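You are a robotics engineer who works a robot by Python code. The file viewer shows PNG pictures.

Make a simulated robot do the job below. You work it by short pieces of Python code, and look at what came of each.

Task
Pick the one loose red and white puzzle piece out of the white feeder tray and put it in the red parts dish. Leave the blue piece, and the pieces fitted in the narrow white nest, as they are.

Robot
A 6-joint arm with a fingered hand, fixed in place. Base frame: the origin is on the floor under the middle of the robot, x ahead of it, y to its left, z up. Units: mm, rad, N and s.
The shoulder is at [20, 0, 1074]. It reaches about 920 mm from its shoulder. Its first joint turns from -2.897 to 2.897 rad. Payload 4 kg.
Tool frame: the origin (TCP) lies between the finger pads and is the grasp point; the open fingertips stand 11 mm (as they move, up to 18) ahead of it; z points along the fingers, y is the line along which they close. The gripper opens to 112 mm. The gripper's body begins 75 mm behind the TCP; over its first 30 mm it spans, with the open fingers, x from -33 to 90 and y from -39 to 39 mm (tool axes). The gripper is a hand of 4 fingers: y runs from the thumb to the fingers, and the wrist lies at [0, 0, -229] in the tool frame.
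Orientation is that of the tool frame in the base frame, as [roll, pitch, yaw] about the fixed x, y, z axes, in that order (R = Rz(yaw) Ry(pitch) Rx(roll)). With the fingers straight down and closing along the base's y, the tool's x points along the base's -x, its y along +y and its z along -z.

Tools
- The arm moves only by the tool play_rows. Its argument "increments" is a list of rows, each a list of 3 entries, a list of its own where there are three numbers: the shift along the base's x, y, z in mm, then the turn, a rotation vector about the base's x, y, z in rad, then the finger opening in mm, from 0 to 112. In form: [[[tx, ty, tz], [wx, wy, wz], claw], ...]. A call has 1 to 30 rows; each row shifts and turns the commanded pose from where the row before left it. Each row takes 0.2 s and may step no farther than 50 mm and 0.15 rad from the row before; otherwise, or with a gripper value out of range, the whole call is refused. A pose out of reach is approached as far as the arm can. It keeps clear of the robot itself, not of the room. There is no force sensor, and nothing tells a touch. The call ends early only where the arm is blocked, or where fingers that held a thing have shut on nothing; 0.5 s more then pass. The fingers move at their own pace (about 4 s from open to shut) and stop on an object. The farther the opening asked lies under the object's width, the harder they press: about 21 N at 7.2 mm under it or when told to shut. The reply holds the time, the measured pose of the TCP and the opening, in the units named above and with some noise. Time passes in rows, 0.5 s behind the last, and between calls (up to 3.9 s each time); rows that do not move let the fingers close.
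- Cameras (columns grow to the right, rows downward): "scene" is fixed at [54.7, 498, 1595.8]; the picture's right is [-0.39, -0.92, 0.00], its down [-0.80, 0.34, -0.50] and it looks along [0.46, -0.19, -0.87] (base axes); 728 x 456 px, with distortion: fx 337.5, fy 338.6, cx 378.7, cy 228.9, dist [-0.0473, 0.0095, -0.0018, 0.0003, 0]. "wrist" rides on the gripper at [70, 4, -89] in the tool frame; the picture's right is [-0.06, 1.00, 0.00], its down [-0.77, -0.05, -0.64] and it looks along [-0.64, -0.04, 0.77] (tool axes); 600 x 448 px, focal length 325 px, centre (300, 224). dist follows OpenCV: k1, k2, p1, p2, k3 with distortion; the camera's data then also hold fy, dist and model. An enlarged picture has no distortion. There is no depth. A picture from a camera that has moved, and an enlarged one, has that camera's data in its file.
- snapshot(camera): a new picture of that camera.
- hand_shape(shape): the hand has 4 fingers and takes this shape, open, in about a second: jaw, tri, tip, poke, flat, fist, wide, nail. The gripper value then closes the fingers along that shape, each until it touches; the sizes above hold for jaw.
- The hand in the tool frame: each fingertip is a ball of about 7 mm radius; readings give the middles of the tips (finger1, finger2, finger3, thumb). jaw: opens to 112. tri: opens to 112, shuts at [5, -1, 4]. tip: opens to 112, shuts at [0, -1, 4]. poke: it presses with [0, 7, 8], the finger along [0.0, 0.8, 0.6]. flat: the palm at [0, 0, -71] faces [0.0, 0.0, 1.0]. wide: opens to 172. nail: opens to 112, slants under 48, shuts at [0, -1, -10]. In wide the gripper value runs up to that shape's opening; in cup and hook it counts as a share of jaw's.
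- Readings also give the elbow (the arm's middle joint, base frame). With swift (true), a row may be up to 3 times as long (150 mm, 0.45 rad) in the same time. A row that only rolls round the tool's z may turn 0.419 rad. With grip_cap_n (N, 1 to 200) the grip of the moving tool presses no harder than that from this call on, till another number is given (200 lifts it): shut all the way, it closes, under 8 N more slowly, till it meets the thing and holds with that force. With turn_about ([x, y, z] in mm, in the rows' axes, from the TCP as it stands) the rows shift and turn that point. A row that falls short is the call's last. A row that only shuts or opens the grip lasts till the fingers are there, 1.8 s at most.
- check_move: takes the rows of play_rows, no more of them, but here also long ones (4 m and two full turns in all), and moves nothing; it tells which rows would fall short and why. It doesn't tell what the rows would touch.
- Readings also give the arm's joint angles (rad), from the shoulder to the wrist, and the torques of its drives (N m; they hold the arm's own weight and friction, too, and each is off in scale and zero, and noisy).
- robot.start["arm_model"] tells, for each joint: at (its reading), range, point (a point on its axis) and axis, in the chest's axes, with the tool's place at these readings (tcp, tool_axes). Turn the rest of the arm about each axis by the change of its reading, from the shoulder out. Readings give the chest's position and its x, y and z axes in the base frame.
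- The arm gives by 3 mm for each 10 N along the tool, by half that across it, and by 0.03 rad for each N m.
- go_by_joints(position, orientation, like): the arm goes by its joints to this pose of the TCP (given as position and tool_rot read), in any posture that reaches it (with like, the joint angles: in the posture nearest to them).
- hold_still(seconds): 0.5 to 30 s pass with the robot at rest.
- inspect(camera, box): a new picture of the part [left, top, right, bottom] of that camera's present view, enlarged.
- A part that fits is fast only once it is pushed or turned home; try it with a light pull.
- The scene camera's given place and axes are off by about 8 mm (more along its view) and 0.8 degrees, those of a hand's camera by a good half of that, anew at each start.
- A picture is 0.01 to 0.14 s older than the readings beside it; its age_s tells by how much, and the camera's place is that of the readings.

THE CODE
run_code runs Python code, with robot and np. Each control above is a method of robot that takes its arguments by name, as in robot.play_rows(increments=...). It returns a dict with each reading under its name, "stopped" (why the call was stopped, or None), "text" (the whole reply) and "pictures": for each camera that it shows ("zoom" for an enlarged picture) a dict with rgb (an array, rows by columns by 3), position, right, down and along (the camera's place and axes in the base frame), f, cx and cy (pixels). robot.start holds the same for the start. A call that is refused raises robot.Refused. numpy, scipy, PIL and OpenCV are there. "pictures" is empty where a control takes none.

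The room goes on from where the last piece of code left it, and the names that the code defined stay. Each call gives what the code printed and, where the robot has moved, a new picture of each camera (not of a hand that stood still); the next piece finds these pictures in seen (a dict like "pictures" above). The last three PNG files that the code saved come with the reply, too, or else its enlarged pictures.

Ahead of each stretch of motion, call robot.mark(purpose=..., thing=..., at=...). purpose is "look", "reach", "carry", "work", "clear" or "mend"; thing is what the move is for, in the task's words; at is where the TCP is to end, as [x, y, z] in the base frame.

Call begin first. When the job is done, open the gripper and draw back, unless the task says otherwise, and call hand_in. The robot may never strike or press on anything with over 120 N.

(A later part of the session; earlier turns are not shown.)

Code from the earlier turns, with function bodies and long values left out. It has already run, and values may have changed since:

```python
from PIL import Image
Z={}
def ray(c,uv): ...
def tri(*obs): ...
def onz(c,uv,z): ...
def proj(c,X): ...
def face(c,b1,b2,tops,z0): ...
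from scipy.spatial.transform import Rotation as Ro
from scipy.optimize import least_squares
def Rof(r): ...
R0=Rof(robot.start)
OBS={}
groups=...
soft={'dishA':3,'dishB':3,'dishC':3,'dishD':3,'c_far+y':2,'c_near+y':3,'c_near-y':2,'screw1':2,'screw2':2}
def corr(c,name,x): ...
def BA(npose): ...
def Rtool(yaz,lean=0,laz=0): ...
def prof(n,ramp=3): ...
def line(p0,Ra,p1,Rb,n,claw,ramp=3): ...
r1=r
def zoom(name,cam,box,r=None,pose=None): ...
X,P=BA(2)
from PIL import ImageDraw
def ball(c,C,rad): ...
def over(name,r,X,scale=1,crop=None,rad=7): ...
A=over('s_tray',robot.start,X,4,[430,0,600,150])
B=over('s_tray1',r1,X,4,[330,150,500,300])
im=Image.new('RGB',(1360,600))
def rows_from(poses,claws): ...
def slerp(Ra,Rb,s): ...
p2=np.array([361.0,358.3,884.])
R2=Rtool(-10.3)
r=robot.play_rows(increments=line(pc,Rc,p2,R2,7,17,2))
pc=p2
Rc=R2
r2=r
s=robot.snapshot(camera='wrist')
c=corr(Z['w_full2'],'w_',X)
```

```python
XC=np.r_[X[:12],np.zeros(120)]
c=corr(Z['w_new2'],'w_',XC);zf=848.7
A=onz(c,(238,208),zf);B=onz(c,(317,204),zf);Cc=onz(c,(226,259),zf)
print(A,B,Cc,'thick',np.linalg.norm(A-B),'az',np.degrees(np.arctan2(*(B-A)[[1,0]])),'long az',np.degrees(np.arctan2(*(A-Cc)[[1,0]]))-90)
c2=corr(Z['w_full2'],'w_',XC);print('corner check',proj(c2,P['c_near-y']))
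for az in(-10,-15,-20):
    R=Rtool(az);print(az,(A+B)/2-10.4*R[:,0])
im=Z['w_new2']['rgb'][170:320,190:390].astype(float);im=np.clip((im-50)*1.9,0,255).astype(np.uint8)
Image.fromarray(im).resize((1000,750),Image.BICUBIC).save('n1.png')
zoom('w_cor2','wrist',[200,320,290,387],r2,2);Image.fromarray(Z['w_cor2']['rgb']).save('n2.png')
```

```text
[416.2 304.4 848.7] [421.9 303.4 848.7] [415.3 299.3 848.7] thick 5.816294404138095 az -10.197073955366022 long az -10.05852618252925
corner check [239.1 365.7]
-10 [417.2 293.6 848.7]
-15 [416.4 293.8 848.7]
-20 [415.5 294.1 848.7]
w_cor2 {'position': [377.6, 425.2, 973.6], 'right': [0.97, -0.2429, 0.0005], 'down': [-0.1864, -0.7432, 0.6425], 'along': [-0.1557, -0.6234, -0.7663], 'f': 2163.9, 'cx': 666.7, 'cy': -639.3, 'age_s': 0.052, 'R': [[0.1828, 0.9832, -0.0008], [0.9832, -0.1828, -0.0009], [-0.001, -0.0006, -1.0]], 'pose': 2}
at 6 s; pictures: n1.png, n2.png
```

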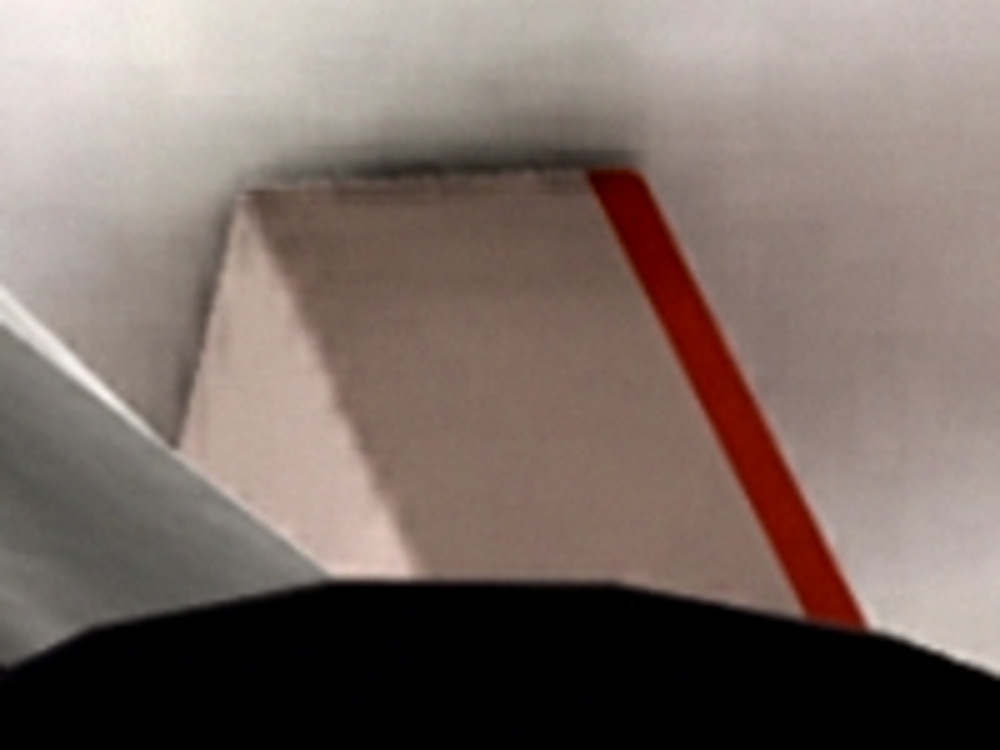

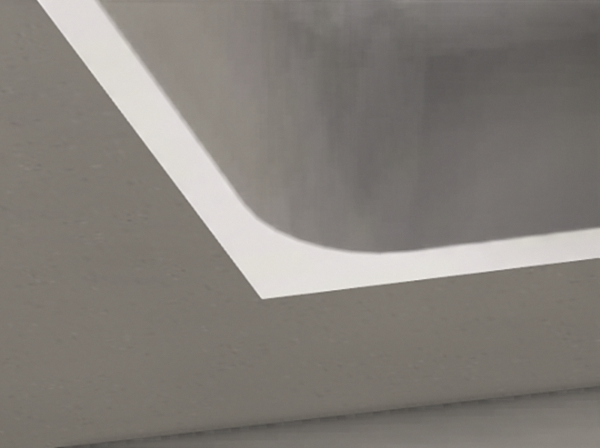

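```python
PC=np.array([417.2,293.6,849.3]);Rp=Rtool(-10.2)
R3=Rtool(-10.2,12,-10.2);print(np.round(R3,3).tolist())
g=PC-0.7*Rp[:,1]-1.5*Rp[:,0]
p3=np.array([g[0],g[1],891.])
ss=np.r_[0,np.cumsum(prof(8,2))]
poses=[]
for s in ss:
    q=1-(1-s)**2
    p=pc+(p3-pc)*s;p[2]=pc[2]+(p3[2]-pc[2])*q
    poses.append((p,slerp(Rc,R3,q)))
for p,R in poses: print(p,p+R@np.array([19,80,-5]),p+R@np.array([0,-16,4]))
rows=rows_from(poses,[17]*8)
print(robot.check_move(increments=rows)['text'])
assert R3[0,2]>0
robot.mark(purpose='reach',thing='loose red and white puzzle piece',at=[float(g[0]),float(g[1]),864])
r=robot.play_rows(increments=rows);print(r['text']);pc=p3;Rc=R3;r3=r
zoom('w_piece3','wrist',[220,110,380,230],r3,3)
```

```text
[[0.177, 0.963, 0.205], [0.984, -0.173, -0.037], [0.0, 0.208, -0.978]]
[361.  358.3 884. ] [443.1 362.7 889. ] [345.3 361.2 880. ]
[364.1 354.6 884.8] [446.  359.1 891.6] [348.4 357.5 880.4]
[370.2 347.3 886.1] [451.8 351.8 896.2] [354.7 350.1 881.1]
[379.4 336.3 887.9] [460.4 341.  902.1] [364.2 339.  882.1]
[388.6 325.3 889.2] [469.  330.1 906.7] [373.7 328.  882.8]
[397.8 314.3 890.2] [477.7 319.2 909.9] [383.1 316.9 883.3]
[407.  303.3 890.8] [486.5 308.3 911.9] [392.4 305.9 883.7]
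[413.2 295.9 891. ] [492.5 300.9 912.5] [398.6 298.5 883.7]
[416.2 292.2 891. ] [495.6 297.3 912.5] [401.7 294.9 883.8]
every row is in reach
fingertips at the last pose, as now bent (base frame): [[495.0, 297.0, 914.0], [431.0, 289.0, 891.0], [488.0, 259.0, 914.0], [401.0, 294.0, 886.0]]
clock: 8.4
position: [415.4, 291.8, 892.2]
tool_rot: [2.936, 0.005, 1.389]
opening: 17.2
shape: tip
fingertips: [[19.2, 79.8, -5.0], [-0.6, 14.6, 4.3], [-18.9, 80.0, -4.9], [-0.3, -16.2, 4.1]]
joint angles: [-0.74, 0.679, 0.0, 1.913, 0.182, 0.419, 0.836]
joint torques: [-0.02, -19.96, -0.67, -5.89, 0.13, -0.03, -0.05]
elbow: [223.3, 184.0, 1350.0]
joints allow a turn about the tool's z of: [2.094, -3.84]
chest position: [-1.4, 0.8, 1073.3]
chest axes: [[1.0, 0.0, 0.0], [0.0, 1.0, 0.0], [0.0, 0.0, 1.0]]
w_piece3 {'position': [416.0, 363.4, 981.1], 'right': [0.9494, -0.2392, 0.2032], 'down': [-0.3139, -0.719, 0.6201], 'along': [-0.0022, -0.6526, -0.7577], 'f': 1211.8, 'cx': 300.0, 'cy': 425.6, 'age_s': 0.044, 'R': [[0.1808, 0.963, 0.1999], [0.9835, -0.176, -0.0417], [-0.005, 0.2041, -0.9789]], 'pose': 3}
at 8 s; pictures: scene, wrist, 030_zoom.png
```

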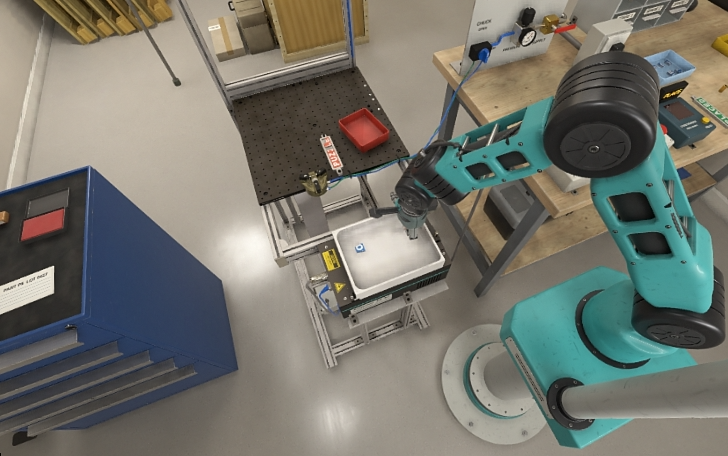

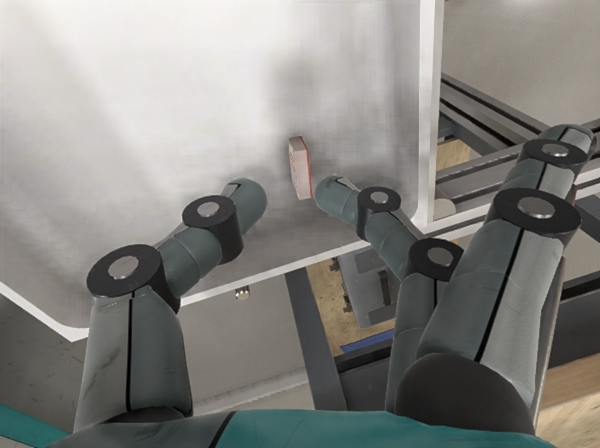

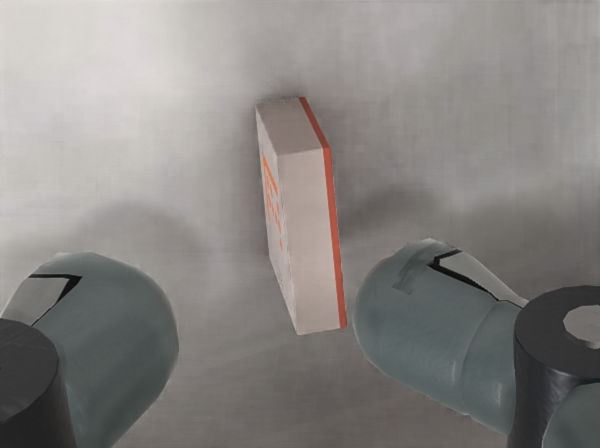

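```python
c=corr(Z['w_piece3'],'w_',XC)
o3={'red+y':(330,147),'red-y':(347,327),'wh+y':(278,155),'wh-y':(298,335),'bot+y':(256,105),'bot-y':(270,259)}
ctr=np.mean([P[k] for k in ['red+y','red-y','wh+y','wh-y']],0);ctr[2]=848.65
def fitp(c,o,x0):
    f=lambda x:np.concatenate([proj(c,x[:3]+Ro.from_rotvec([0,0,x[3]]).apply(P[k]-ctr))-u for k,u in o.items()])
    s=least_squares(f,x0);return s.x,s.fun
x,fu=fitp(c,o3,np.r_[PC,0]);print(x[:3],np.degrees(x[3]),fu)
OBS['c_near-y'].append(('w_cor2',(262,299)))
OBS['nb1']=[('w_new2',(237.5,208)),('w_piece3',(256,105))];OBS['nb2']=[('w_new2',(317.5,203.5)),('w_piece3',(304,96))]
groups[5]+=['nb1','nb2']
zoom('w_pin3','wrist',[200,260,290,327],r3,3)
zoom('w_cor3','wrist',[30,300,120,367],r3,3)
zoom('w_far3','wrist',[380,170,470,237],r3,3)
```

```text
[426.9 284.7 849.3] -0.3972616466922124 [ 1.2  1.2 -0.4 -0.1 -0.4  1.2 -0.9  0.2 -1.  -1.5  1.5 -1.3]
w_pin3 {'position': [416.0, 363.4, 981.1], 'right': [0.9494, -0.2392, 0.2032], 'down': [-0.3139, -0.719, 0.6201], 'along': [-0.0022, -0.6526, -0.7577], 'f': 2163.9, 'cx': 666.7, 'cy': -239.3, 'age_s': 0.044, 'R': [[0.1808, 0.963, 0.1999], [0.9835, -0.176, -0.0417], [-0.005, 0.2041, -0.9789]], 'pose': 3}
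w_cor3 {'position': [416.0, 363.4, 981.1], 'right': [0.9494, -0.2392, 0.2032], 'down': [-0.3139, -0.719, 0.6201], 'along': [-0.0022, -0.6526, -0.7577], 'f': 2163.9, 'cx': 1800.0, 'cy': -506.0, 'age_s': 0.044, 'R': [[0.1808, 0.963, 0.1999], [0.9835, -0.176, -0.0417], [-0.005, 0.2041, -0.9789]], 'pose': 3}
w_far3 {'position': [416.0, 363.4, 981.1], 'right': [0.9494, -0.2392, 0.2032], 'down': [-0.3139, -0.719, 0.6201], 'along': [-0.0022, -0.6526, -0.7577], 'f': 2163.9, 'cx': -533.3, 'cy': 360.7, 'age_s': 0.044, 'R': [[0.1808, 0.963, 0.1999], [0.9835, -0.176, -0.0417], [-0.005, 0.2041, -0.9789]], 'pose': 3}
at 8 s; pictures: 032_zoom.png, 033_zoom.png, 034_zoom.png
```

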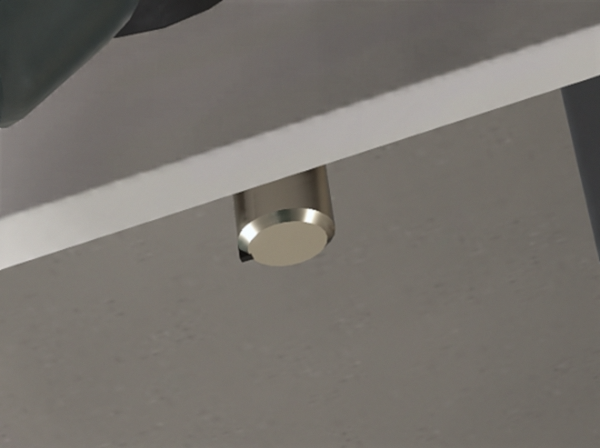

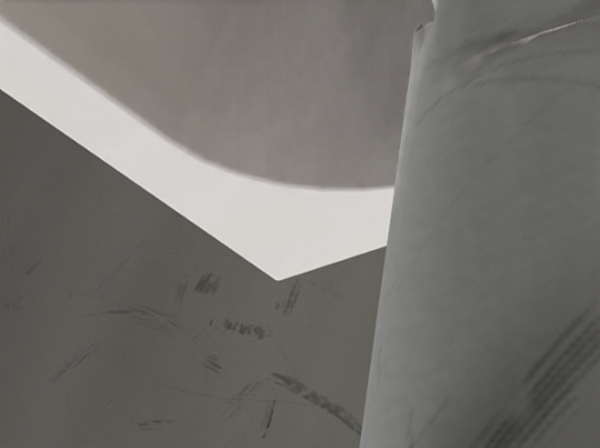

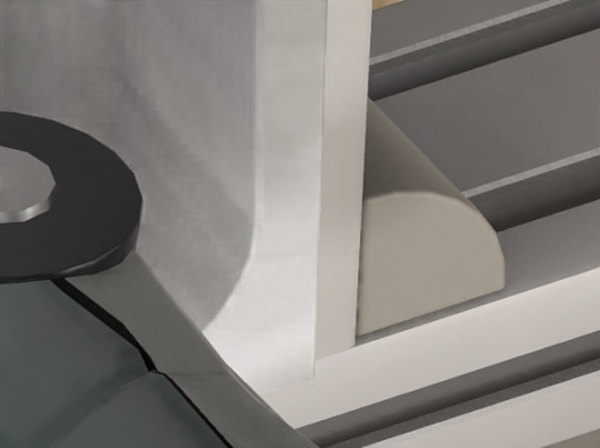

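```python
del OBS['nb1'],OBS['nb2'];groups[5]=['bot+y','bot-y']
print('pin',proj(corr(Z['w_pin3'],'w_',XC),P['pin']),'corner',proj(corr(Z['w_cor3'],'w_',XC),P['c_near-y']))
print('far corner',onz(corr(Z['w_far3'],'w_',XC),(314,376),878.4))
r=robot.hold_still(seconds=0.5);print(r['text']);r4=r
zoom('w_piece4','wrist',[220,110,380,230],r4,4)
```

```text
pin [267.6 237.2] corner [260.6 282.4]
far corner [475.  245.8 878.4]
clock: 8.9
position: [415.3, 292.3, 891.8]
tool_rot: [2.936, 0.005, 1.389]
opening: 17.2
shape: tip
fingertips: [[19.2, 79.8, -5.0], [-0.6, 14.6, 4.3], [-18.9, 80.0, -4.9], [-0.3, -16.2, 4.1]]
joint angles: [-0.742, 0.681, 0.0, 1.913, 0.182, 0.419, 0.838]
joint torques: [-0.15, -19.61, -0.68, -6.29, 0.09, -0.13, 0.02]
elbow: [222.7, 186.4, 1353.3]
chest position: [-1.4, 0.8, 1073.3]
chest axes: [[1.0, 0.0, 0.0], [0.0, 1.0, 0.0], [0.0, 0.0, 1.0]]
w_piece4 {'position': [415.8, 363.9, 980.7], 'right': [0.9494, -0.2394, 0.2033], 'down': [-0.314, -0.7186, 0.6204], 'along': [-0.0024, -0.6529, -0.7575], 'f': 1211.8, 'cx': 300.0, 'cy': 425.6, 'age_s': 0.056, 'R': [[0.1808, 0.963, 0.1999], [0.9835, -0.176, -0.0417], [-0.005, 0.2041, -0.9789]], 'pose': 4}
at 9 s; pictures: scene, wrist, 036_zoom.png
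```

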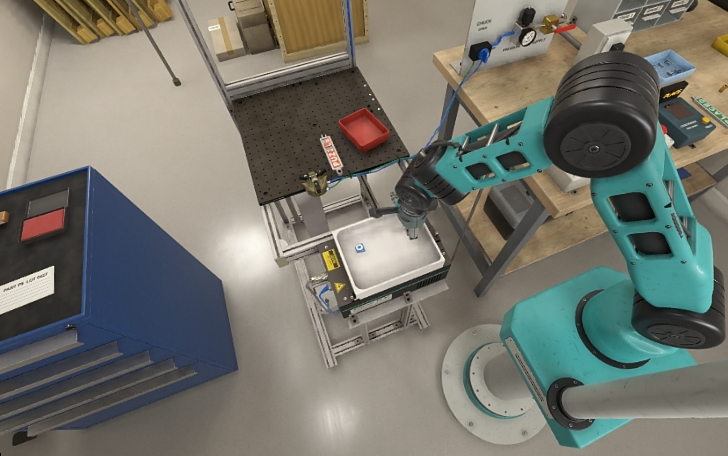

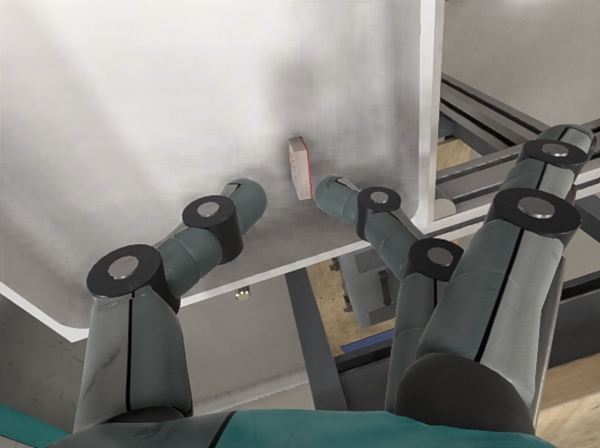

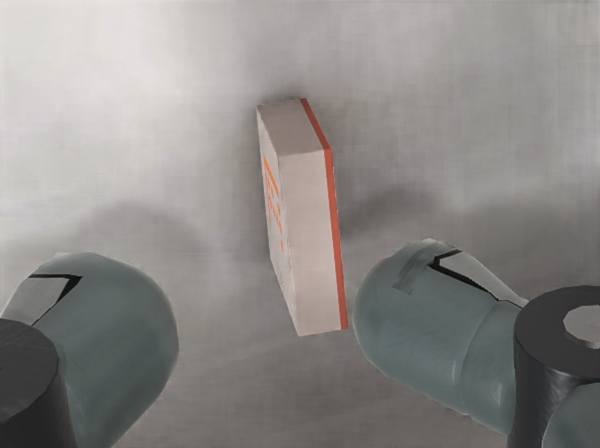

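```python
OBS['pin'].append(('w_pin3',(287,244)));OBS['c_near-y'].append(('w_cor3',(278,281)));soft['pin']=1.3;soft['c_near-y']=1.3
OBS['cap']=[('s_tray1',(532,52)),('w_rod',(449,332))];soft['cap']=5
import io,contextlib
buf=io.StringIO()
with contextlib.redirect_stdout(buf): X,P=BA(4)
print('\n'.join(l for l in buf.getvalue().split('\n') if l.startswith(('cost','bot','dish','c_','cap','hole'))));print(X[12:36].reshape(4,6)*[1,1,1,1e3,1e3,1e3])
XD=np.r_[X[:12],np.zeros(120)]
ctr=np.mean([P[k] for k in ['red+y','red-y','wh+y','wh-y']],0);ctr[2]=(P['bot+y'][2]+P['bot-y'][2])/2
o4={k:(u[0]+1.3,u[1]+1.3) for k,u in o3.items()}
for XX in(XC,XD):
    x,fu=fitp(corr(Z['w_piece4'],'w_',XX),o4,np.r_[PC,0]);print(x[:3],np.degrees(x[3]),'rel',x[:3]-r4['position'])
over('w_piece4',r4,XD,2,[0,200,600,448]).save('o1.png')
```

```text
cost 15.498767212532279 scene [-1.8  5.6  7.7] [16.2 -2.3 11.4] wrist [-2.7  3.5 -0.8] [-0.5 -1.6 -0.4] sd [1.1 1.3 2.3] [3.1 3.5 4.7]
bot+y [360.2 370.  850.6] [0.9 0.8 3. ]
bot-y [356.8 349.2 850.8] [0.9 0.8 3.1]
hole1 [675.8 197.  847.7] [3.6 2.2 4.8]
hole2 [878.7 396.  847.8] [5.3 2.7 4.8]
dishA [705.8 299.1 882.9] [4.9 2.2 5.2]
dishB [728.7 206.6 882.9] [5.1 2.6 5.2]
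dishC [847.2 234.9 882.9] [6.2 3.  5.2]
dishD [826.7 326.9 882.9] [6.1 2.7 5.2]
c_far+y [474.5 468.1 880.4] [1.7 1.5 2.7]
c_near+y [300.7 469.3 880.3] [1.7 1.5 2.7]
c_near-y [299.7 247.2 880.3] [1.  0.8 2.7]
cap [476.3 186.1 814.3] [15.   8.5 26.7]
[[-0.   0.  -0.1 -0.1  0.2  0. ]
 [ 0.2 -0.1  0.1 -0.4 -0.3  0. ]
 [ 0.1 -0.1  0.1 -0.2  0.   0.1]
 [-0.2  0.1 -0.2  0.3  0.2 -0.1]]
[426.8 284.9 848.9] -0.39324969687200956 rel [ 11.5  -7.4 -42.9]
[426.2 285.4 851.2] -0.38066334740496455 rel [ 10.9  -6.9 -40.6]
at 9 s; pictures: o1.png
```

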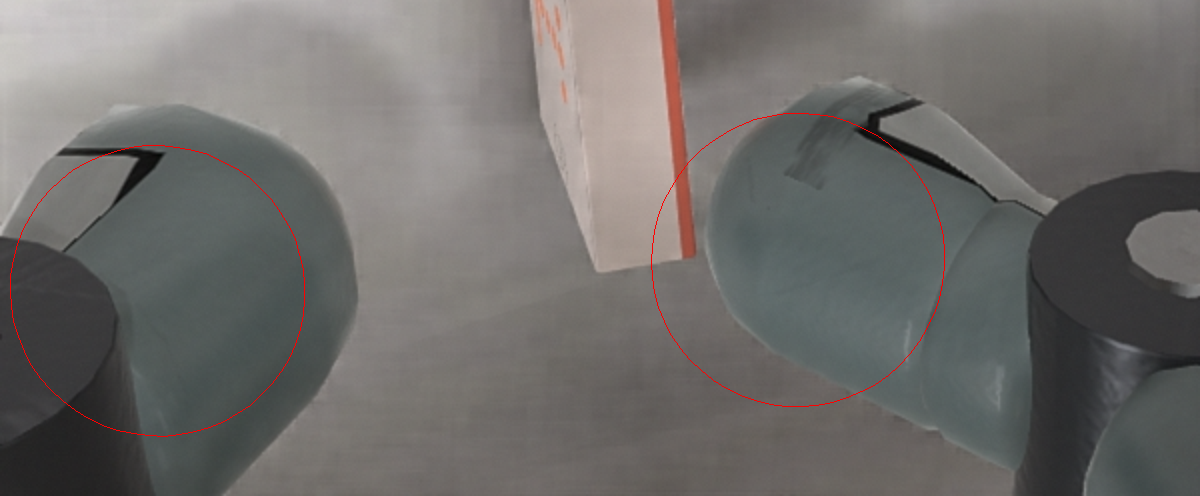

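```python
RR={0:robot.start,1:r1,2:r2,3:r3,4:r4}
def tie(k):
    r=RR[Z[k]['pose']];Z[k].setdefault('pos_raw',Z[k]['position']);Z[k]['position']=np.array(r['position'])+Rof(r)@np.array([70,4,-89.])
for k in Z:
    if k.startswith('w_') and 'pose' in Z[k]: tie(k)
buf=io.StringIO()
with contextlib.redirect_stdout(buf): X,P=BA(4)
print('\n'.join(l for l in buf.getvalue().split('\n') if l.startswith(('cost','bot','wh+','wh-','dish','c_','cap','hole'))));print(X[12:36].reshape(4,6)*[1,1,1,1e3,1e3,1e3])
XD=np.r_[X[:12],np.zeros(120)]
ctr=np.mean([P[k] for k in ['red+y','red-y','wh+y','wh-y']],0);ctr[2]=(P['bot+y'][2]+P['bot-y'][2])/2
for nm,o,r in(('w_piece3',o3,r3),('w_piece4',o4,r4)):
    x,fu=fitp(corr(Z[nm],'w_',XD),o,np.r_[PC,0]);print(x[:3],np.degrees(x[3]),'rel',x[:3]-r['position'])
over('w_piece4',r4,XD,2,[0,200,600,448]).save('o1.png')
over('w_tips1',r1,XD,2,[0,30,600,300]).save('o2.png')
over('w_full0',robot.start,XD,3,[50,90,560,270]).save('o3.png')
```

```text
cost 16.120208438131492 scene [-0.7  6.2  4.2] [15.9 -4.3 10.4] wrist [-3.7  5.1  0.1] [ 1.7 -3.1  1.3] sd [1.1 1.3 2.2] [3.2 3.6 4.8]
wh+y [361.5 370.6 864.2] [0.9 0.8 2.9]
wh-y [357.7 350.1 868.6] [0.9 0.7 2.8]
bot+y [361.4 370.8 851. ] [0.9 0.8 3. ]
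bot-y [358.  350.1 851.1] [0.9 0.8 3. ]
hole1 [676.1 197.9 848.1] [3.6 2.2 4.9]
hole2 [878.7 396.  848.1] [5.4 2.8 4.8]
dishA [705.6 299.8 883.4] [4.9 2.2 5.3]
dishB [728.6 207.5 883.4] [5.1 2.6 5.3]
dishC [846.9 235.5 883.4] [6.2 3.  5.3]
dishD [826.3 327.2 883.4] [6.1 2.7 5.2]
c_far+y [475.2 468.3 880.7] [1.7 1.5 2.7]
c_near+y [302.1 469.6 880.7] [1.7 1.4 2.7]
c_near-y [300.9 248.2 880.7] [1.  0.8 2.6]
cap [477.2 187.2 814.4] [15.2  8.6 27. ]
[[-0.   0.  -0.   0.   0.1  0.1]
 [-0.3 -0.2  0.1 -0.4  0.2 -0.4]
 [ 0.4 -0.1 -0.1  0.1 -0.2  0.4]
 [-0.1  0.3  0.   0.2  0.2 -0.1]]
[425.5 284.1 850.1] -0.4404306333279669 rel [ 10.1  -7.7 -42.1]
[425.5 284.5 849.9] -0.42285007650261425 rel [ 10.2  -7.8 -41.9]
at 9 s; pictures: o1.png, o2.png, o3.png
```

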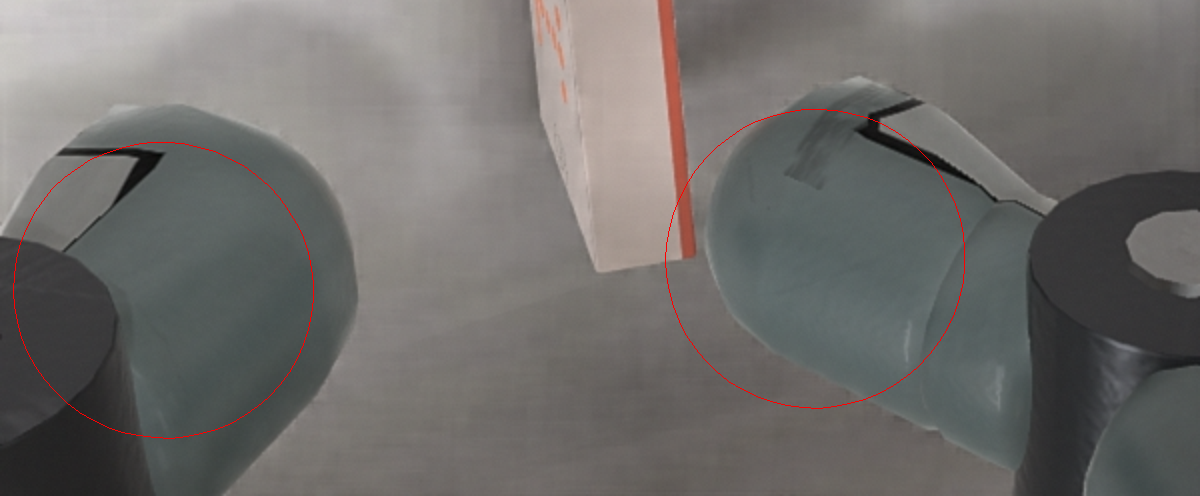

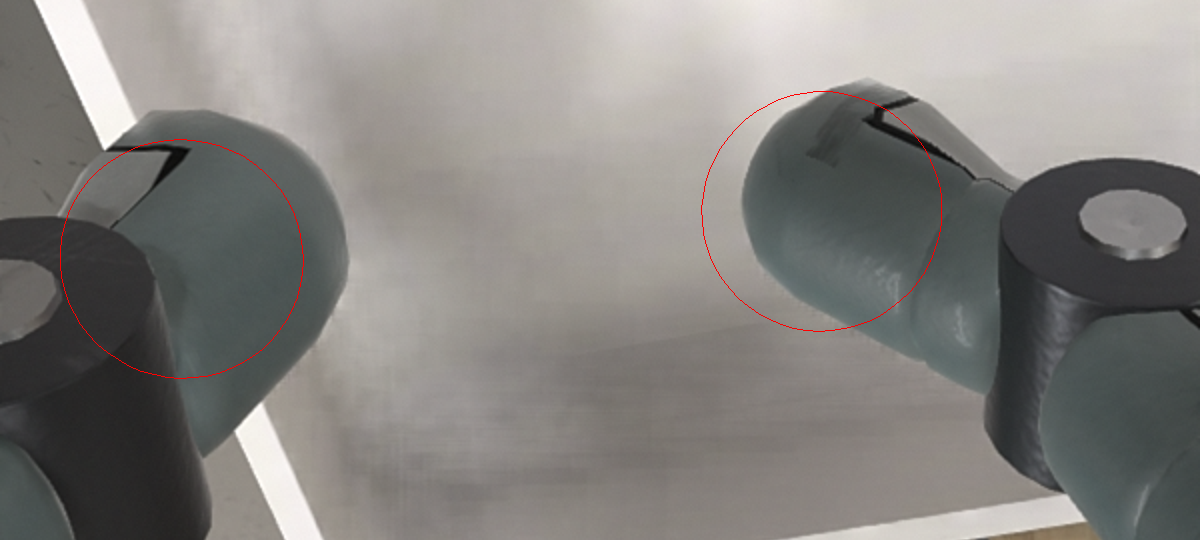

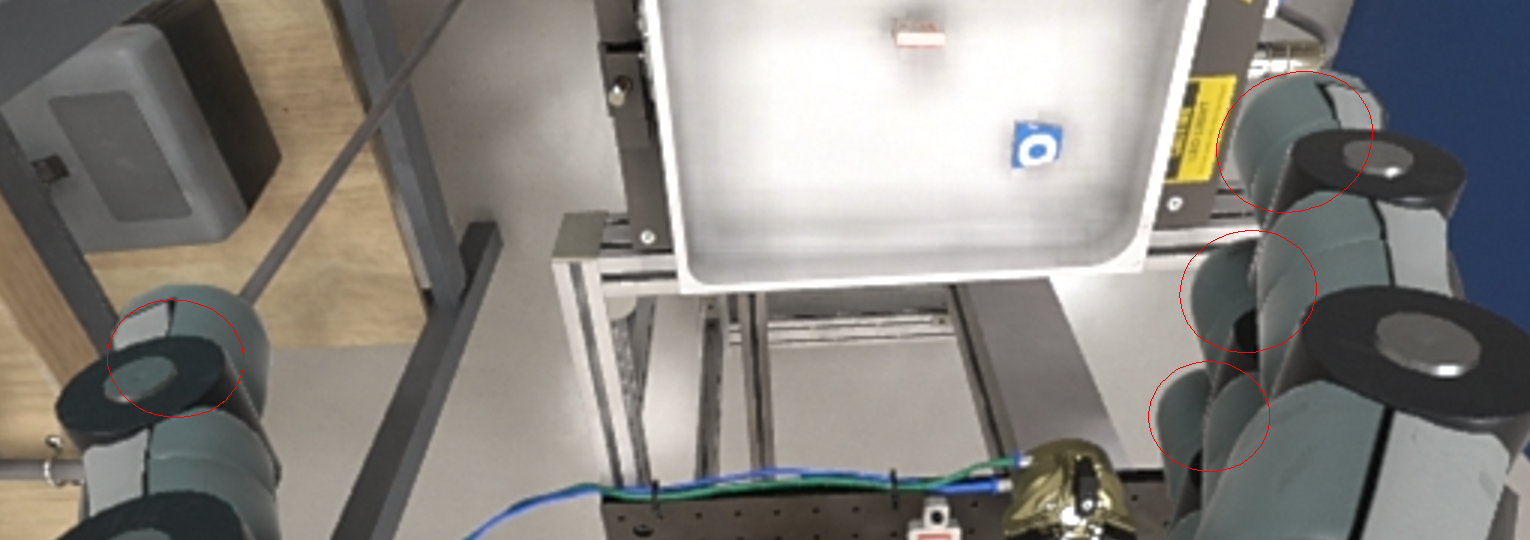

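```python
Rp=Rtool(-10.5);R5=Rtool(-10.5,7,-10.5)
p5=pc+np.array([10.15,-7.75,-42.0])+[0,0,11]-1.5*Rp[:,0]-R5@np.array([0,1.25,4.3]);print(p5)
ql=[0,.22,.58,.86,.98,1,1,1];qz=[0,.04,.15,.35,.58,.79,.93,1]
poses=[(pc+(p5-pc)*[a,a,b],slerp(Rc,R5,a)) for a,b in zip(ql,qz)]
robot.mark(purpose='reach',thing='loose red and white puzzle piece',at=p5.tolist())
r=robot.play_rows(increments=rows_from(poses,[17]*7));print(r['text']);pc=p5;Rc=R5;r5=r;RR[5]=r5
zoom('w_piece5','wrist',[210,140,370,260],r5,5);tie('w_piece5')
```

```text
[424.4 283.3 864.1]
clock: 10.5
position: [422.0, 283.2, 865.4]
tool_rot: [3.018, 0.001, 1.39]
opening: 17.1
shape: tip
fingertips: [[19.2, 79.8, -5.0], [-0.6, 14.6, 4.3], [-18.9, 80.0, -4.9], [-0.3, -16.2, 4.1]]
joint angles: [-0.67, 0.745, 0.0, 1.873, 0.103, 0.44, 0.805]
joint torques: [0.2, -20.22, -0.72, -5.19, -0.01, 0.09, 0.0]
elbow: [246.9, 179.8, 1336.5]
joints allow a turn about the tool's z of: [2.094, -3.665]
chest position: [-1.4, 0.8, 1073.3]
chest axes: [[1.0, 0.0, 0.0], [0.0, 1.0, 0.0], [0.0, 0.0, 1.0]]
w_piece5 {'position': [430.5, 352.6, 953.9], 'right': [0.9624, -0.2417, 0.1237], 'down': [-0.2643, -0.7296, 0.6307], 'along': [-0.0622, -0.6397, -0.766], 'f': 1211.8, 'cx': 337.3, 'cy': 313.6, 'age_s': 0.037, 'R': [[0.1798, 0.9762, 0.1211], [0.9837, -0.1783, -0.0231], [-0.001, 0.1233, -0.9924]], 'pose': 5}
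at 11 s; pictures: scene, wrist, 039_zoom.png
```

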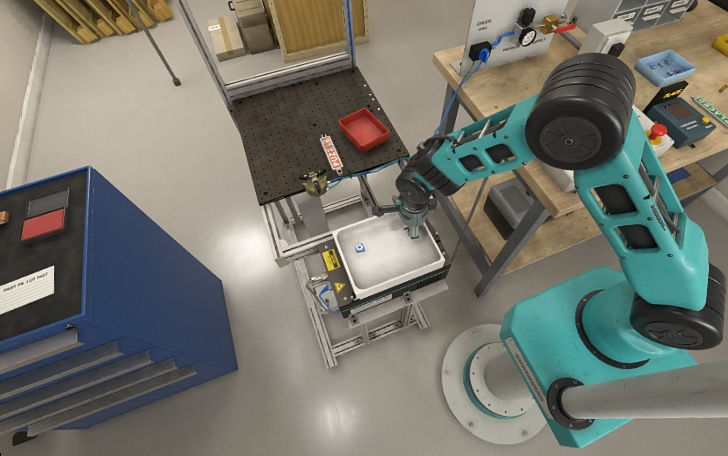

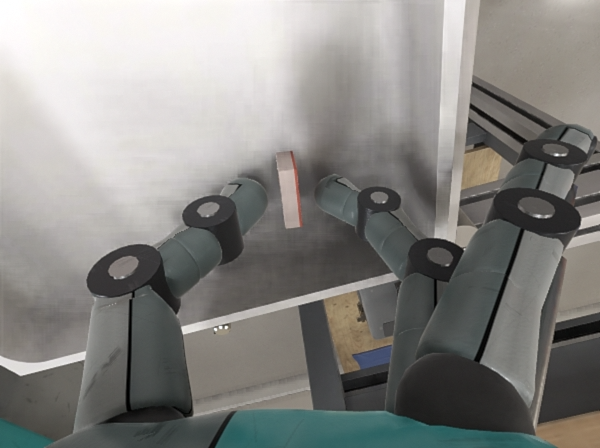

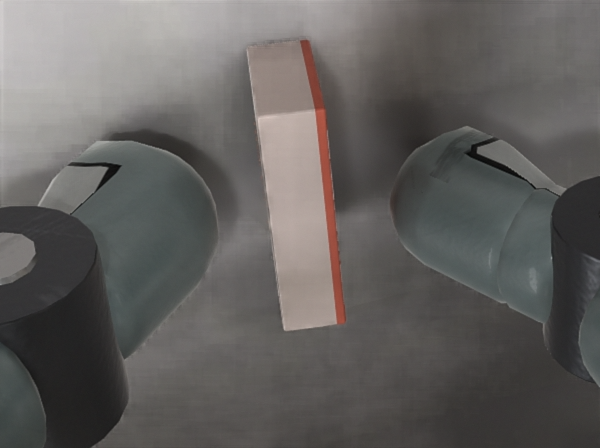

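```python
o5={'red+y':(325,108),'red-y':(346,323),'wh+y':(258,116),'wh-y':(284,331),'bot+y':(248,46)}
x,fu=fitp(corr(Z['w_piece5'],'w_',XD),o5,np.r_[PC,0]);M=np.array(r5['position'])+Rof(r5)@np.array([0,1.25,4.3])
rel=Rp.T@(M-x[:3]);print(x[:3],fu,'tips mid in piece frame',rel)
assert 8<-rel[2]<12.8 and abs(rel[1])<1.5
r=robot.play_rows(increments=[[[0,0,0],[0,0,0],0]]*2,grip_cap_n=6);print(r['text']);r6=r;RR[6]=r
zoom('w_piece6','wrist',[210,140,370,260],r6,6);tie('w_piece6')
```

```text
[424.1 284.8 849.7] [ 0.9  0.9 -0.1 -0.3  0.2  0.7  0.2 -0.4 -1.3 -1.1] tips mid in piece frame [ -2.   -0.  -11.6]
clock: 12.2
position: [421.9, 282.8, 864.9]
tool_rot: [3.018, 0.001, 1.39]
opening: 4.3
shape: tip
fingertips: [[18.8, 76.6, -2.1], [-0.3, 7.0, 4.1], [-19.7, 76.7, -1.5], [0.3, -9.9, 1.9]]
joint angles: [-0.67, 0.745, 0.0, 1.874, 0.103, 0.438, 0.805]
joint torques: [-0.1, -20.85, -0.72, -6.07, -0.02, -0.08, -0.01]
elbow: [248.6, 178.9, 1335.4]
joints allow a turn about the tool's z of: [2.094, -3.665]
chest position: [-1.4, 0.8, 1073.3]
chest axes: [[1.0, 0.0, 0.0], [0.0, 1.0, 0.0], [0.0, 0.0, 1.0]]
w_piece6 {'position': [429.6, 352.4, 954.7], 'right': [0.9628, -0.2402, 0.1234], 'down': [-0.2629, -0.7296, 0.6313], 'along': [-0.0616, -0.6402, -0.7656], 'f': 1211.8, 'cx': 337.3, 'cy': 313.6, 'age_s': 0.044, 'R': [[0.1798, 0.9762, 0.1211], [0.9837, -0.1783, -0.0231], [-0.001, 0.1233, -0.9924]], 'pose': 6}
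at 12 s; pictures: scene, wrist, 042_zoom.png
```

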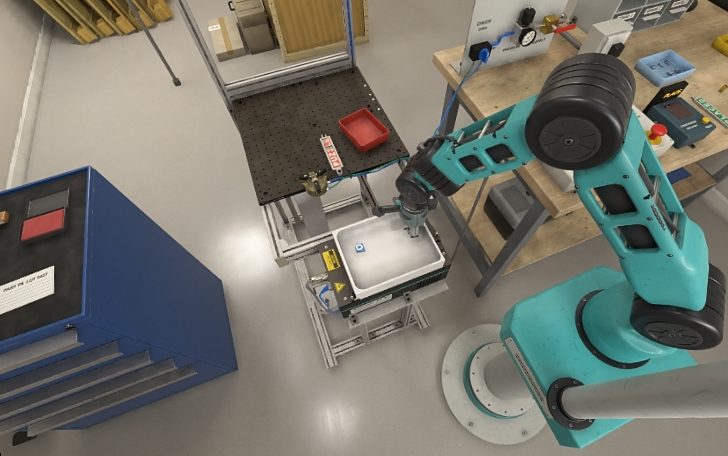

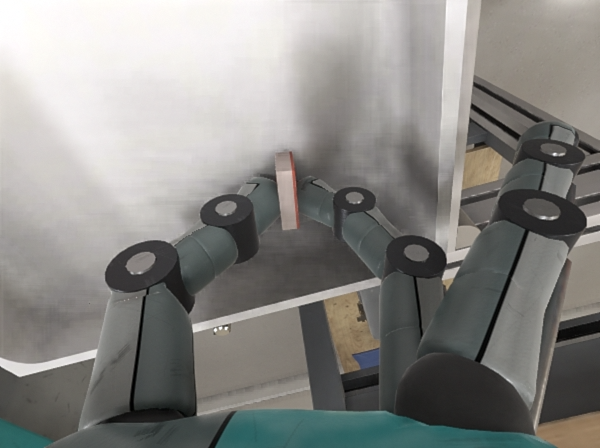

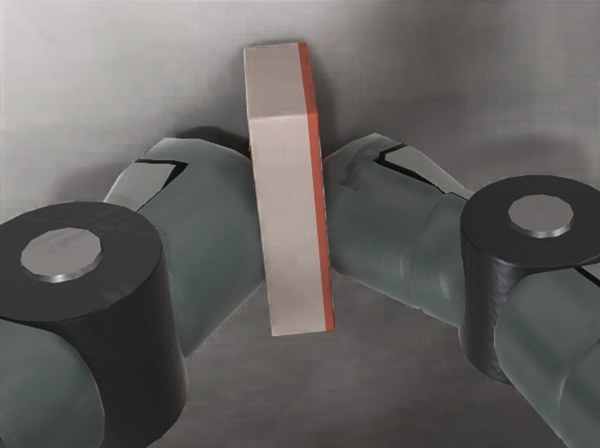

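```python
DC=np.array([776.8,267.2]);daz=np.radians(13.1);DH=np.array([61.3,47.4]);rimz=882;dfl=849.5
def handpts(op):
    e=(op-4.3)/2
    ch=[([(0,-9.9-e,1.9+.3*e),(0,-18-.9*e,-12+.3*e),(0,-35-.5*e,-34),(0,-30,-80)],[7.5,9,10.5,11]),
        ([(0,7+e,4),(0,19.5+e,-8),(0,32+.6*e,-33),(0,30,-80)],[7,8,8,9])]
    for sx in(-19,19): ch.append(([(sx,77,-2),(sx,64,-17),(sx,49,-39),(sx,30,-80)],[7,9,9,9]))
    pts=[]
    for js,rs in ch:
        for i in range(3):
            for t in np.linspace(0,1,8): pts.append(np.r_[np.array(js[i])*(1-t)+np.array(js[i+1])*t,rs[i]*(1-t)+rs[i+1]*t])
    return np.array(pts)
def clear(p,R,op):
    H=handpts(op);W=p+H[:,:3]@R.T
    q=(W[:,:2]-DC)@np.array([[np.cos(daz),-np.sin(daz)],[np.sin(daz),np.cos(daz)]])
    d=np.abs(q)-DH;sd=np.linalg.norm(np.maximum(d,0),axis=1)+np.minimum(d.max(1),0)
    dist=np.hypot(np.maximum(np.abs(sd)-1.5,0),np.maximum(W[:,2]-rimz,0))-H[:,3]
    return round(dist[:24].min(),1),round(dist[24:].min(),1),round((W[:,2]-H[:,3]).min()-dfl,1)
corn=np.array([x[:3]+Rp@np.array([a*10.4,b*2.95-1,0]) for a in(-1,1) for b in(-1,1)]);corn=(corn-np.array(r6['position']))@Rof(r6)
for yaz in(-10.5,-25):
  for off,lean in((0,32),(6,34),(12,36)):
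    R=Rtool(yaz,lean,19.4);p=np.r_[DC+off*np.array([np.cos(daz),np.sin(daz)]),868.5]
    print(yaz,off,lean,'wrist dist',round(np.linalg.norm(p-229*R[:,2]-[20,0,1074])),clear(p,R,4.3),clear(p,R,15),'piece',(p+corn@R.T)[:,2]-dfl)
```

```text
-10.5 0 32 wrist dist 681 (np.float64(2.0), np.float64(11.6), np.float64(5.3)) (np.float64(-0.0), np.float64(11.6), np.float64(1.5)) piece [ 2.5  4.5  8.  10.1]
-10.5 6 34 wrist dist 681 (np.float64(6.0), np.float64(13.2), np.float64(5.1)) (np.float64(4.3), np.float64(13.2), np.float64(1.2)) piece [ 2.5  4.8  8.4 10.6]
-10.5 12 36 wrist dist 680 (np.float64(9.8), np.float64(14.8), np.float64(4.9)) (np.float64(8.1), np.float64(14.8), np.float64(0.9)) piece [ 2.6  5.   8.7 11.1]
-25 0 32 wrist dist 681 (np.float64(6.5), np.float64(9.8), np.float64(6.1)) (np.float64(4.7), np.float64(9.8), np.float64(2.8)) piece [ 1.9  3.5  9.7 11.3]
-25 6 34 wrist dist 681 (np.float64(10.5), np.float64(10.6), np.float64(6.0)) (np.float64(9.0), np.float64(10.6), np.float64(2.5)) piece [ 2.   3.7 10.1 11.9]
-25 12 36 wrist dist 680 (np.float64(14.1), np.float64(11.3), np.float64(5.8)) (np.float64(12.6), np.float64(11.3), np.float64(2.3)) piece [ 2.   3.9 10.6 12.5]
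at 12 s; pictures: none, as the robot has not moved
```

```python
R7=Rtool(-25,34,19.4);pd=np.r_[DC+6*np.array([np.cos(daz),np.sin(daz)]),868.5];p7=pd+[-4,0,55]
poses=[(pc+[0,0,h],Rc) for h in(0,5,13,23,37)]
a=poses[-1][0];B=np.array([a,a+[0,0,110],p7+[-110,0,70],p7])
t=np.linspace(0,1,400)[:,None];cv=(1-t)**3*B[0]+3*(1-t)**2*t*B[1]+3*(1-t)*t**2*B[2]+t**3*B[3]
L=np.r_[0,np.cumsum(np.linalg.norm(np.diff(cv,axis=0),axis=1))]
v=np.array([.6,.8]+[1]*10+[.85,.65,.45,.25,.1]);ss=np.cumsum(v)/v.sum()
for s in ss:
    p=np.array([np.interp(s*L[-1],L,cv[:,i]) for i in range(3)]);poses.append((p,slerp(Rc,R7,s)))
print([(np.round(p).tolist(),round(np.linalg.norm(p-229*R[:,2]-[20,0,1074]))) for p,R in poses])
rows=rows_from(poses,[0]*(len(poses)-1))
ck=robot.check_move(increments=rows)['text'];print(ck);assert 'every row is in reach' in ck
robot.mark(purpose='carry',thing='red and white puzzle piece to the red parts dish',at=pd.tolist())
r=robot.play_rows(increments=rows);print(r['text']);pc=p7;Rc=R7;r7=r;RR[7]=r
zoom('s_dish7','scene',[295,95,415,200])
```

```text
[([424.0, 283.0, 864.0], 475), ([424.0, 283.0, 869.0], 475), ([424.0, 283.0, 877.0], 476), ([424.0, 283.0, 887.0], 476), ([424.0, 283.0, 901.0], 478), ([427.0, 283.0, 919.0], 477), ([437.0, 283.0, 939.0], 482), ([460.0, 281.0, 958.0], 494), ([487.0, 280.0, 970.0], 510), ([515.0, 278.0, 976.0], 526), ([544.0, 277.0, 979.0], 542), ([574.0, 275.0, 980.0], 559), ([603.0, 274.0, 978.0], 575), ([632.0, 273.0, 974.0], 591), ([661.0, 271.0, 969.0], 608), ([690.0, 270.0, 962.0], 624), ([718.0, 270.0, 953.0], 641), ([741.0, 269.0, 943.0], 655), ([758.0, 269.0, 935.0], 665), ([770.0, 269.0, 929.0], 672), ([776.0, 269.0, 925.0], 676), ([779.0, 269.0, 924.0], 678)]
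every row is in reach
fingertips at the last pose, as now bent (base frame): [[844.0, 248.0, 964.0], [786.0, 265.0, 924.0], [832.0, 215.0, 949.0], [771.0, 273.0, 919.0]]
clock: 16.9
position: [778.7, 267.2, 924.8]
tool_rot: [2.689, -0.402, 1.232]
opening: 3.7
shape: tip
fingertips: [[19.1, 65.9, 2.6], [-0.3, 7.0, 4.1], [-19.0, 64.4, 3.1], [-0.3, -9.3, 2.0]]
joint angles: [-0.34, 1.222, 0.0, 0.667, 0.002, 0.658, 0.773]
joint torques: [-0.01, -28.13, -0.75, -9.11, -0.24, -0.46, -0.02]
elbow: [377.0, 126.2, 1169.5]
joints allow a turn about the tool's z of: [2.094, -3.665]
chest position: [-1.4, 0.8, 1073.3]
chest axes: [[1.0, 0.0, 0.0], [0.0, 1.0, 0.0], [0.0, 0.0, 1.0]]
s_dish7 {'position': [54.7, 498.0, 1595.8], 'right': [-0.3904, -0.9206, 0.0], 'down': [-0.799, 0.3388, -0.4968], 'along': [0.4574, -0.194, -0.8678], 'f': 1447.8, 'cx': 466.7, 'cy': 576.8, 'age_s': 0.056}
at 17 s; pictures: scene, wrist, 046_zoom.png
```

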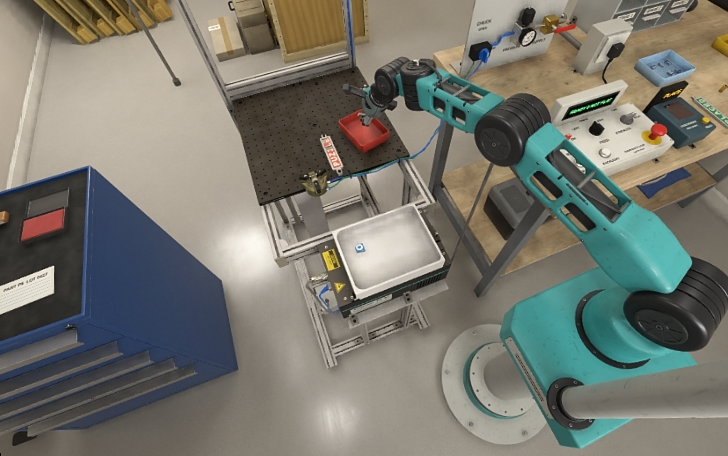

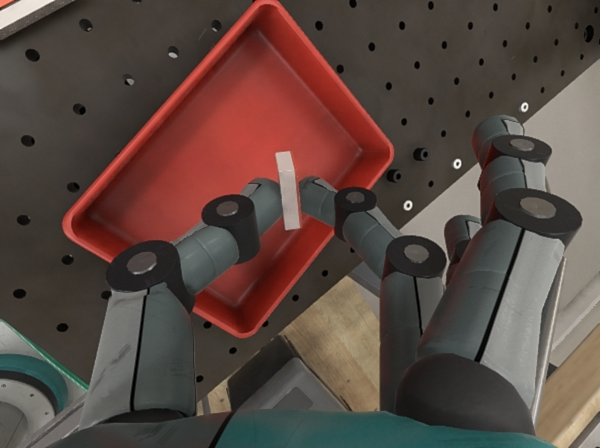

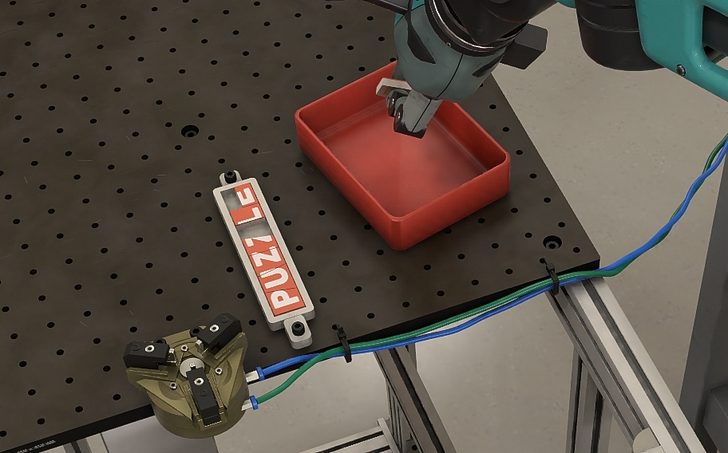

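```python
Z['w_full7']=dict(seen['wrist']);Z['w_full7']['R']=Rof(r7);Z['w_full7']['pose']=7;tie('w_full7')
for k,u in {'dishA':(66,225),'dishB':(243,334),'dishC':(391,152),'dishD':(266,0),'wh1':(408,205.5),'wh2':(457.5,164)}.items(): OBS[k].append(('w_full7',u))
OBS['flC']=[('s_dish',(406,93)),('w_dish',(179,333)),('w_full7',(360,150))];soft['flC']=3
buf=io.StringIO()
with contextlib.redirect_stdout(buf): X7,P7=BA(8)
print('\n'.join(l for l in buf.getvalue().split('\n') if l.startswith(('cost','bot','wh1','wh2','dish','fl','hole'))))
for k in ['dishA','dishB','dishC','dishD','wh1','wh2','flC']:
    print(k,[(a,np.round(proj(corr(Z[a],a,X7),P7[k])-u,1).tolist()) for a,u in OBS[k]])
zoom('w_dish7','wrist',[20,0,480,344],r7,7);tie('w_dish7')
zoom('w_piece7','wrist',[210,140,370,260],r7,7);tie('w_piece7')
```

```text
cost 19.037194864441965 scene [-1.2  4.2  4.5] [16.8 -2.8 15.5] wrist [-4.   4.1  0.4] [ 0.8 -1.2 -3. ] sd [1.1 0.8 2. ] [2.6 2.5 2.3]
bot+y [360.6 370.9 850.1] [0.6 0.7 2.3]
bot-y [357.3 350.2 850.3] [0.6 0.7 2.4]
hole1 [677.4 199.  845.5] [2.5 1.3 3.4]
hole2 [879.3 398.6 845.6] [3.4 1.4 3.3]
dishA [709.7 300.8 878.7] [1.4 1.2 2.5]
dishB [731.4 209.  878.8] [1.7 1.4 2.5]
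dishC [851.4 237.7 878.8] [2.3 1.5 2.5]
dishD [829.3 329.3 878.8] [2.  1.3 2.5]
wh1 [864.8 185.6 848.3] [2.1 1.5 3. ]
wh2 [915.1 185.4 848.3] [2.4 1.5 3. ]
flC [849.4 241.6 851.2] [3.6 1.8 4.2]
dishA [('s_dish', [-2.6, -0.4]), ('w_dish', [-2.4, 0.6]), ('w_full7', [-1.0, 0.0])]
dishB [('s_dish', [-0.5, 1.5]), ('w_dish', [1.2, -1.1]), ('w_full7', [2.7, 1.1])]
dishC [('s_dish', [-1.1, -0.6]), ('w_dish', [1.3, -0.2]), ('w_full7', [0.9, 2.2])]
dishD [('s_dish', [-0.7, 1.1]), ('w_dish', [-0.7, -0.9]), ('w_full7', [0.7, -0.4])]
wh1 [('s_dish', [0.6, -0.3]), ('w_dish', [0.4, -0.2]), ('w_full7', [0.1, -0.1])]
wh2 [('s_dish', [0.2, -0.3]), ('w_dish', [0.2, -0.2]), ('w_full7', [0.1, 0.1])]
flC [('s_dish', [-1.1, -1.3]), ('w_dish', [-1.1, -0.2]), ('w_full7', [-1.3, -0.3])]
w_dish7 {'position': [756.4, 308.7, 1027.7], 'right': [0.7705, -0.5152, 0.3754], 'down': [-0.6125, -0.7613, 0.2125], 'along': [0.1762, -0.3937, -0.9022], 'f': 422.7, 'cx': 365.1, 'cy': 291.7, 'age_s': 0.032, 'R': [[0.3059, 0.7913, 0.5294], [0.868, -0.4603, 0.1865], [0.3913, 0.4024, -0.8276]], 'pose': 7}
w_piece7 {'position': [756.4, 308.7, 1027.7], 'right': [0.7705, -0.5152, 0.3754], 'down': [-0.6125, -0.7613, 0.2125], 'along': [0.1762, -0.3937, -0.9022], 'f': 1211.8, 'cx': 337.3, 'cy': 313.6, 'age_s': 0.032, 'R': [[0.3059, 0.7913, 0.5294], [0.868, -0.4603, 0.1865], [0.3913, 0.4024, -0.8276]], 'pose': 7}
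at 17 s; pictures: 048_zoom.png, 049_zoom.png
```

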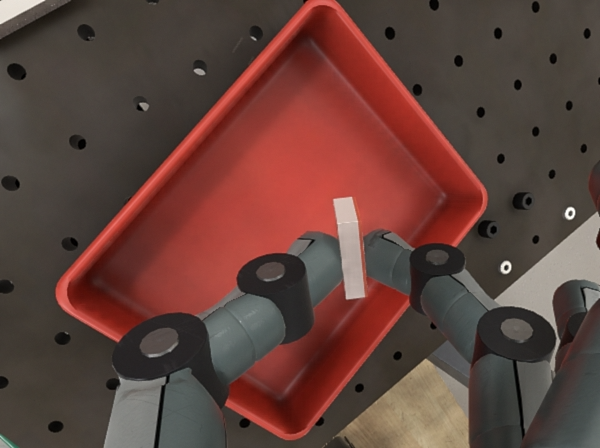

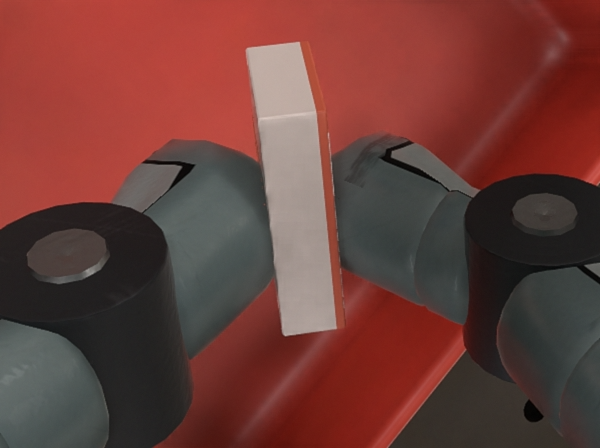

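```python
DC=np.array([780.4,269.2]);daz=np.radians(13.4);rimz=879.3;dfl=848.8
SP=65
def handpts(op):
    e=(op-4.3)/2;k=(SP-65)
    ch=[([(0,-9.9-e,1.9+.3*e),(0,-18-.9*e,-12+.3*e),(0,-35-.5*e,-34),(0,-30,-80)],[7.5,9,10.5,11]),
        ([(0,7+e,4),(0,19.5+e,-8),(0,32+.6*e,-33),(0,30,-80)],[7,8,8,9])]
    for sx in(-19,19): ch.append(([(sx,SP,3-.35*k),(sx,59+.55*k,-14-.25*k),(sx,48+.15*k,-38),(sx,30,-80)],[7,8,8,9]))
    pts=[]
    for js,rs in ch:
        for i in range(3):
            for t in np.linspace(0,1,8): pts.append(np.r_[np.array(js[i])*(1-t)+np.array(js[i+1])*t,rs[i]*(1-t)+rs[i+1]*t])
    return np.array(pts)
e1=np.array([np.cos(daz),np.sin(daz)]);e2=np.array([-e1[1],e1[0]])
for yaz in(-25,-15):
  for off,side,lean in((4,0,34),(4,8,35),(4,-5,34)):
    R=Rtool(yaz,lean,19.4);p=np.r_[DC+off*e1+side*e2,868]
    out=[]
    for SP in(50,58,65,78): out.append([float(v) for v in clear(p,R,15)])
    print(yaz,off,side,lean,round(np.linalg.norm(p-229*R[:,2]-[20,0,1074])),out,(p+corn@R.T)[:,2]-dfl)
```

```text
-25 4 0 34 683 [[8.1, -7.3, 2.7], [8.1, -4.8, 2.7], [8.1, 1.3, 2.7], [8.1, 13.5, 2.7]] [ 2.2  3.9 10.3 12.1]
-25 4 8 35 680 [[5.6, 0.1, 2.6], [5.6, -4.2, 2.6], [5.6, -1.7, 2.6], [5.6, 9.1, 2.6]] [ 2.2  4.  10.6 12.4]
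-25 4 -5 34 682 [[8.1, -5.0, 2.7], [8.1, 0.2, 2.7], [8.1, 5.7, 2.7], [8.1, 17.1, 2.7]] [ 2.2  3.9 10.3 12.1]
-15 4 0 34 683 [[4.6, -1.9, 1.8], [4.6, -1.9, 1.8], [4.6, 3.2, 1.8], [4.6, 13.8, 1.8]] [ 2.5  4.6  9.1 11.2]
-15 4 8 35 680 [[4.1, 6.1, 1.6], [4.1, 3.8, 1.6], [4.1, 5.2, 1.6], [4.1, 13.7, 1.6]] [ 2.6  4.7  9.3 11.5]
-15 4 -5 34 682 [[4.6, -6.7, 1.8], [4.6, -2.0, 1.8], [4.6, 4.1, 1.8], [4.6, 15.8, 1.8]] [ 2.5  4.6  9.1 11.2]
at 17 s; pictures: none, as the robot has not moved
```

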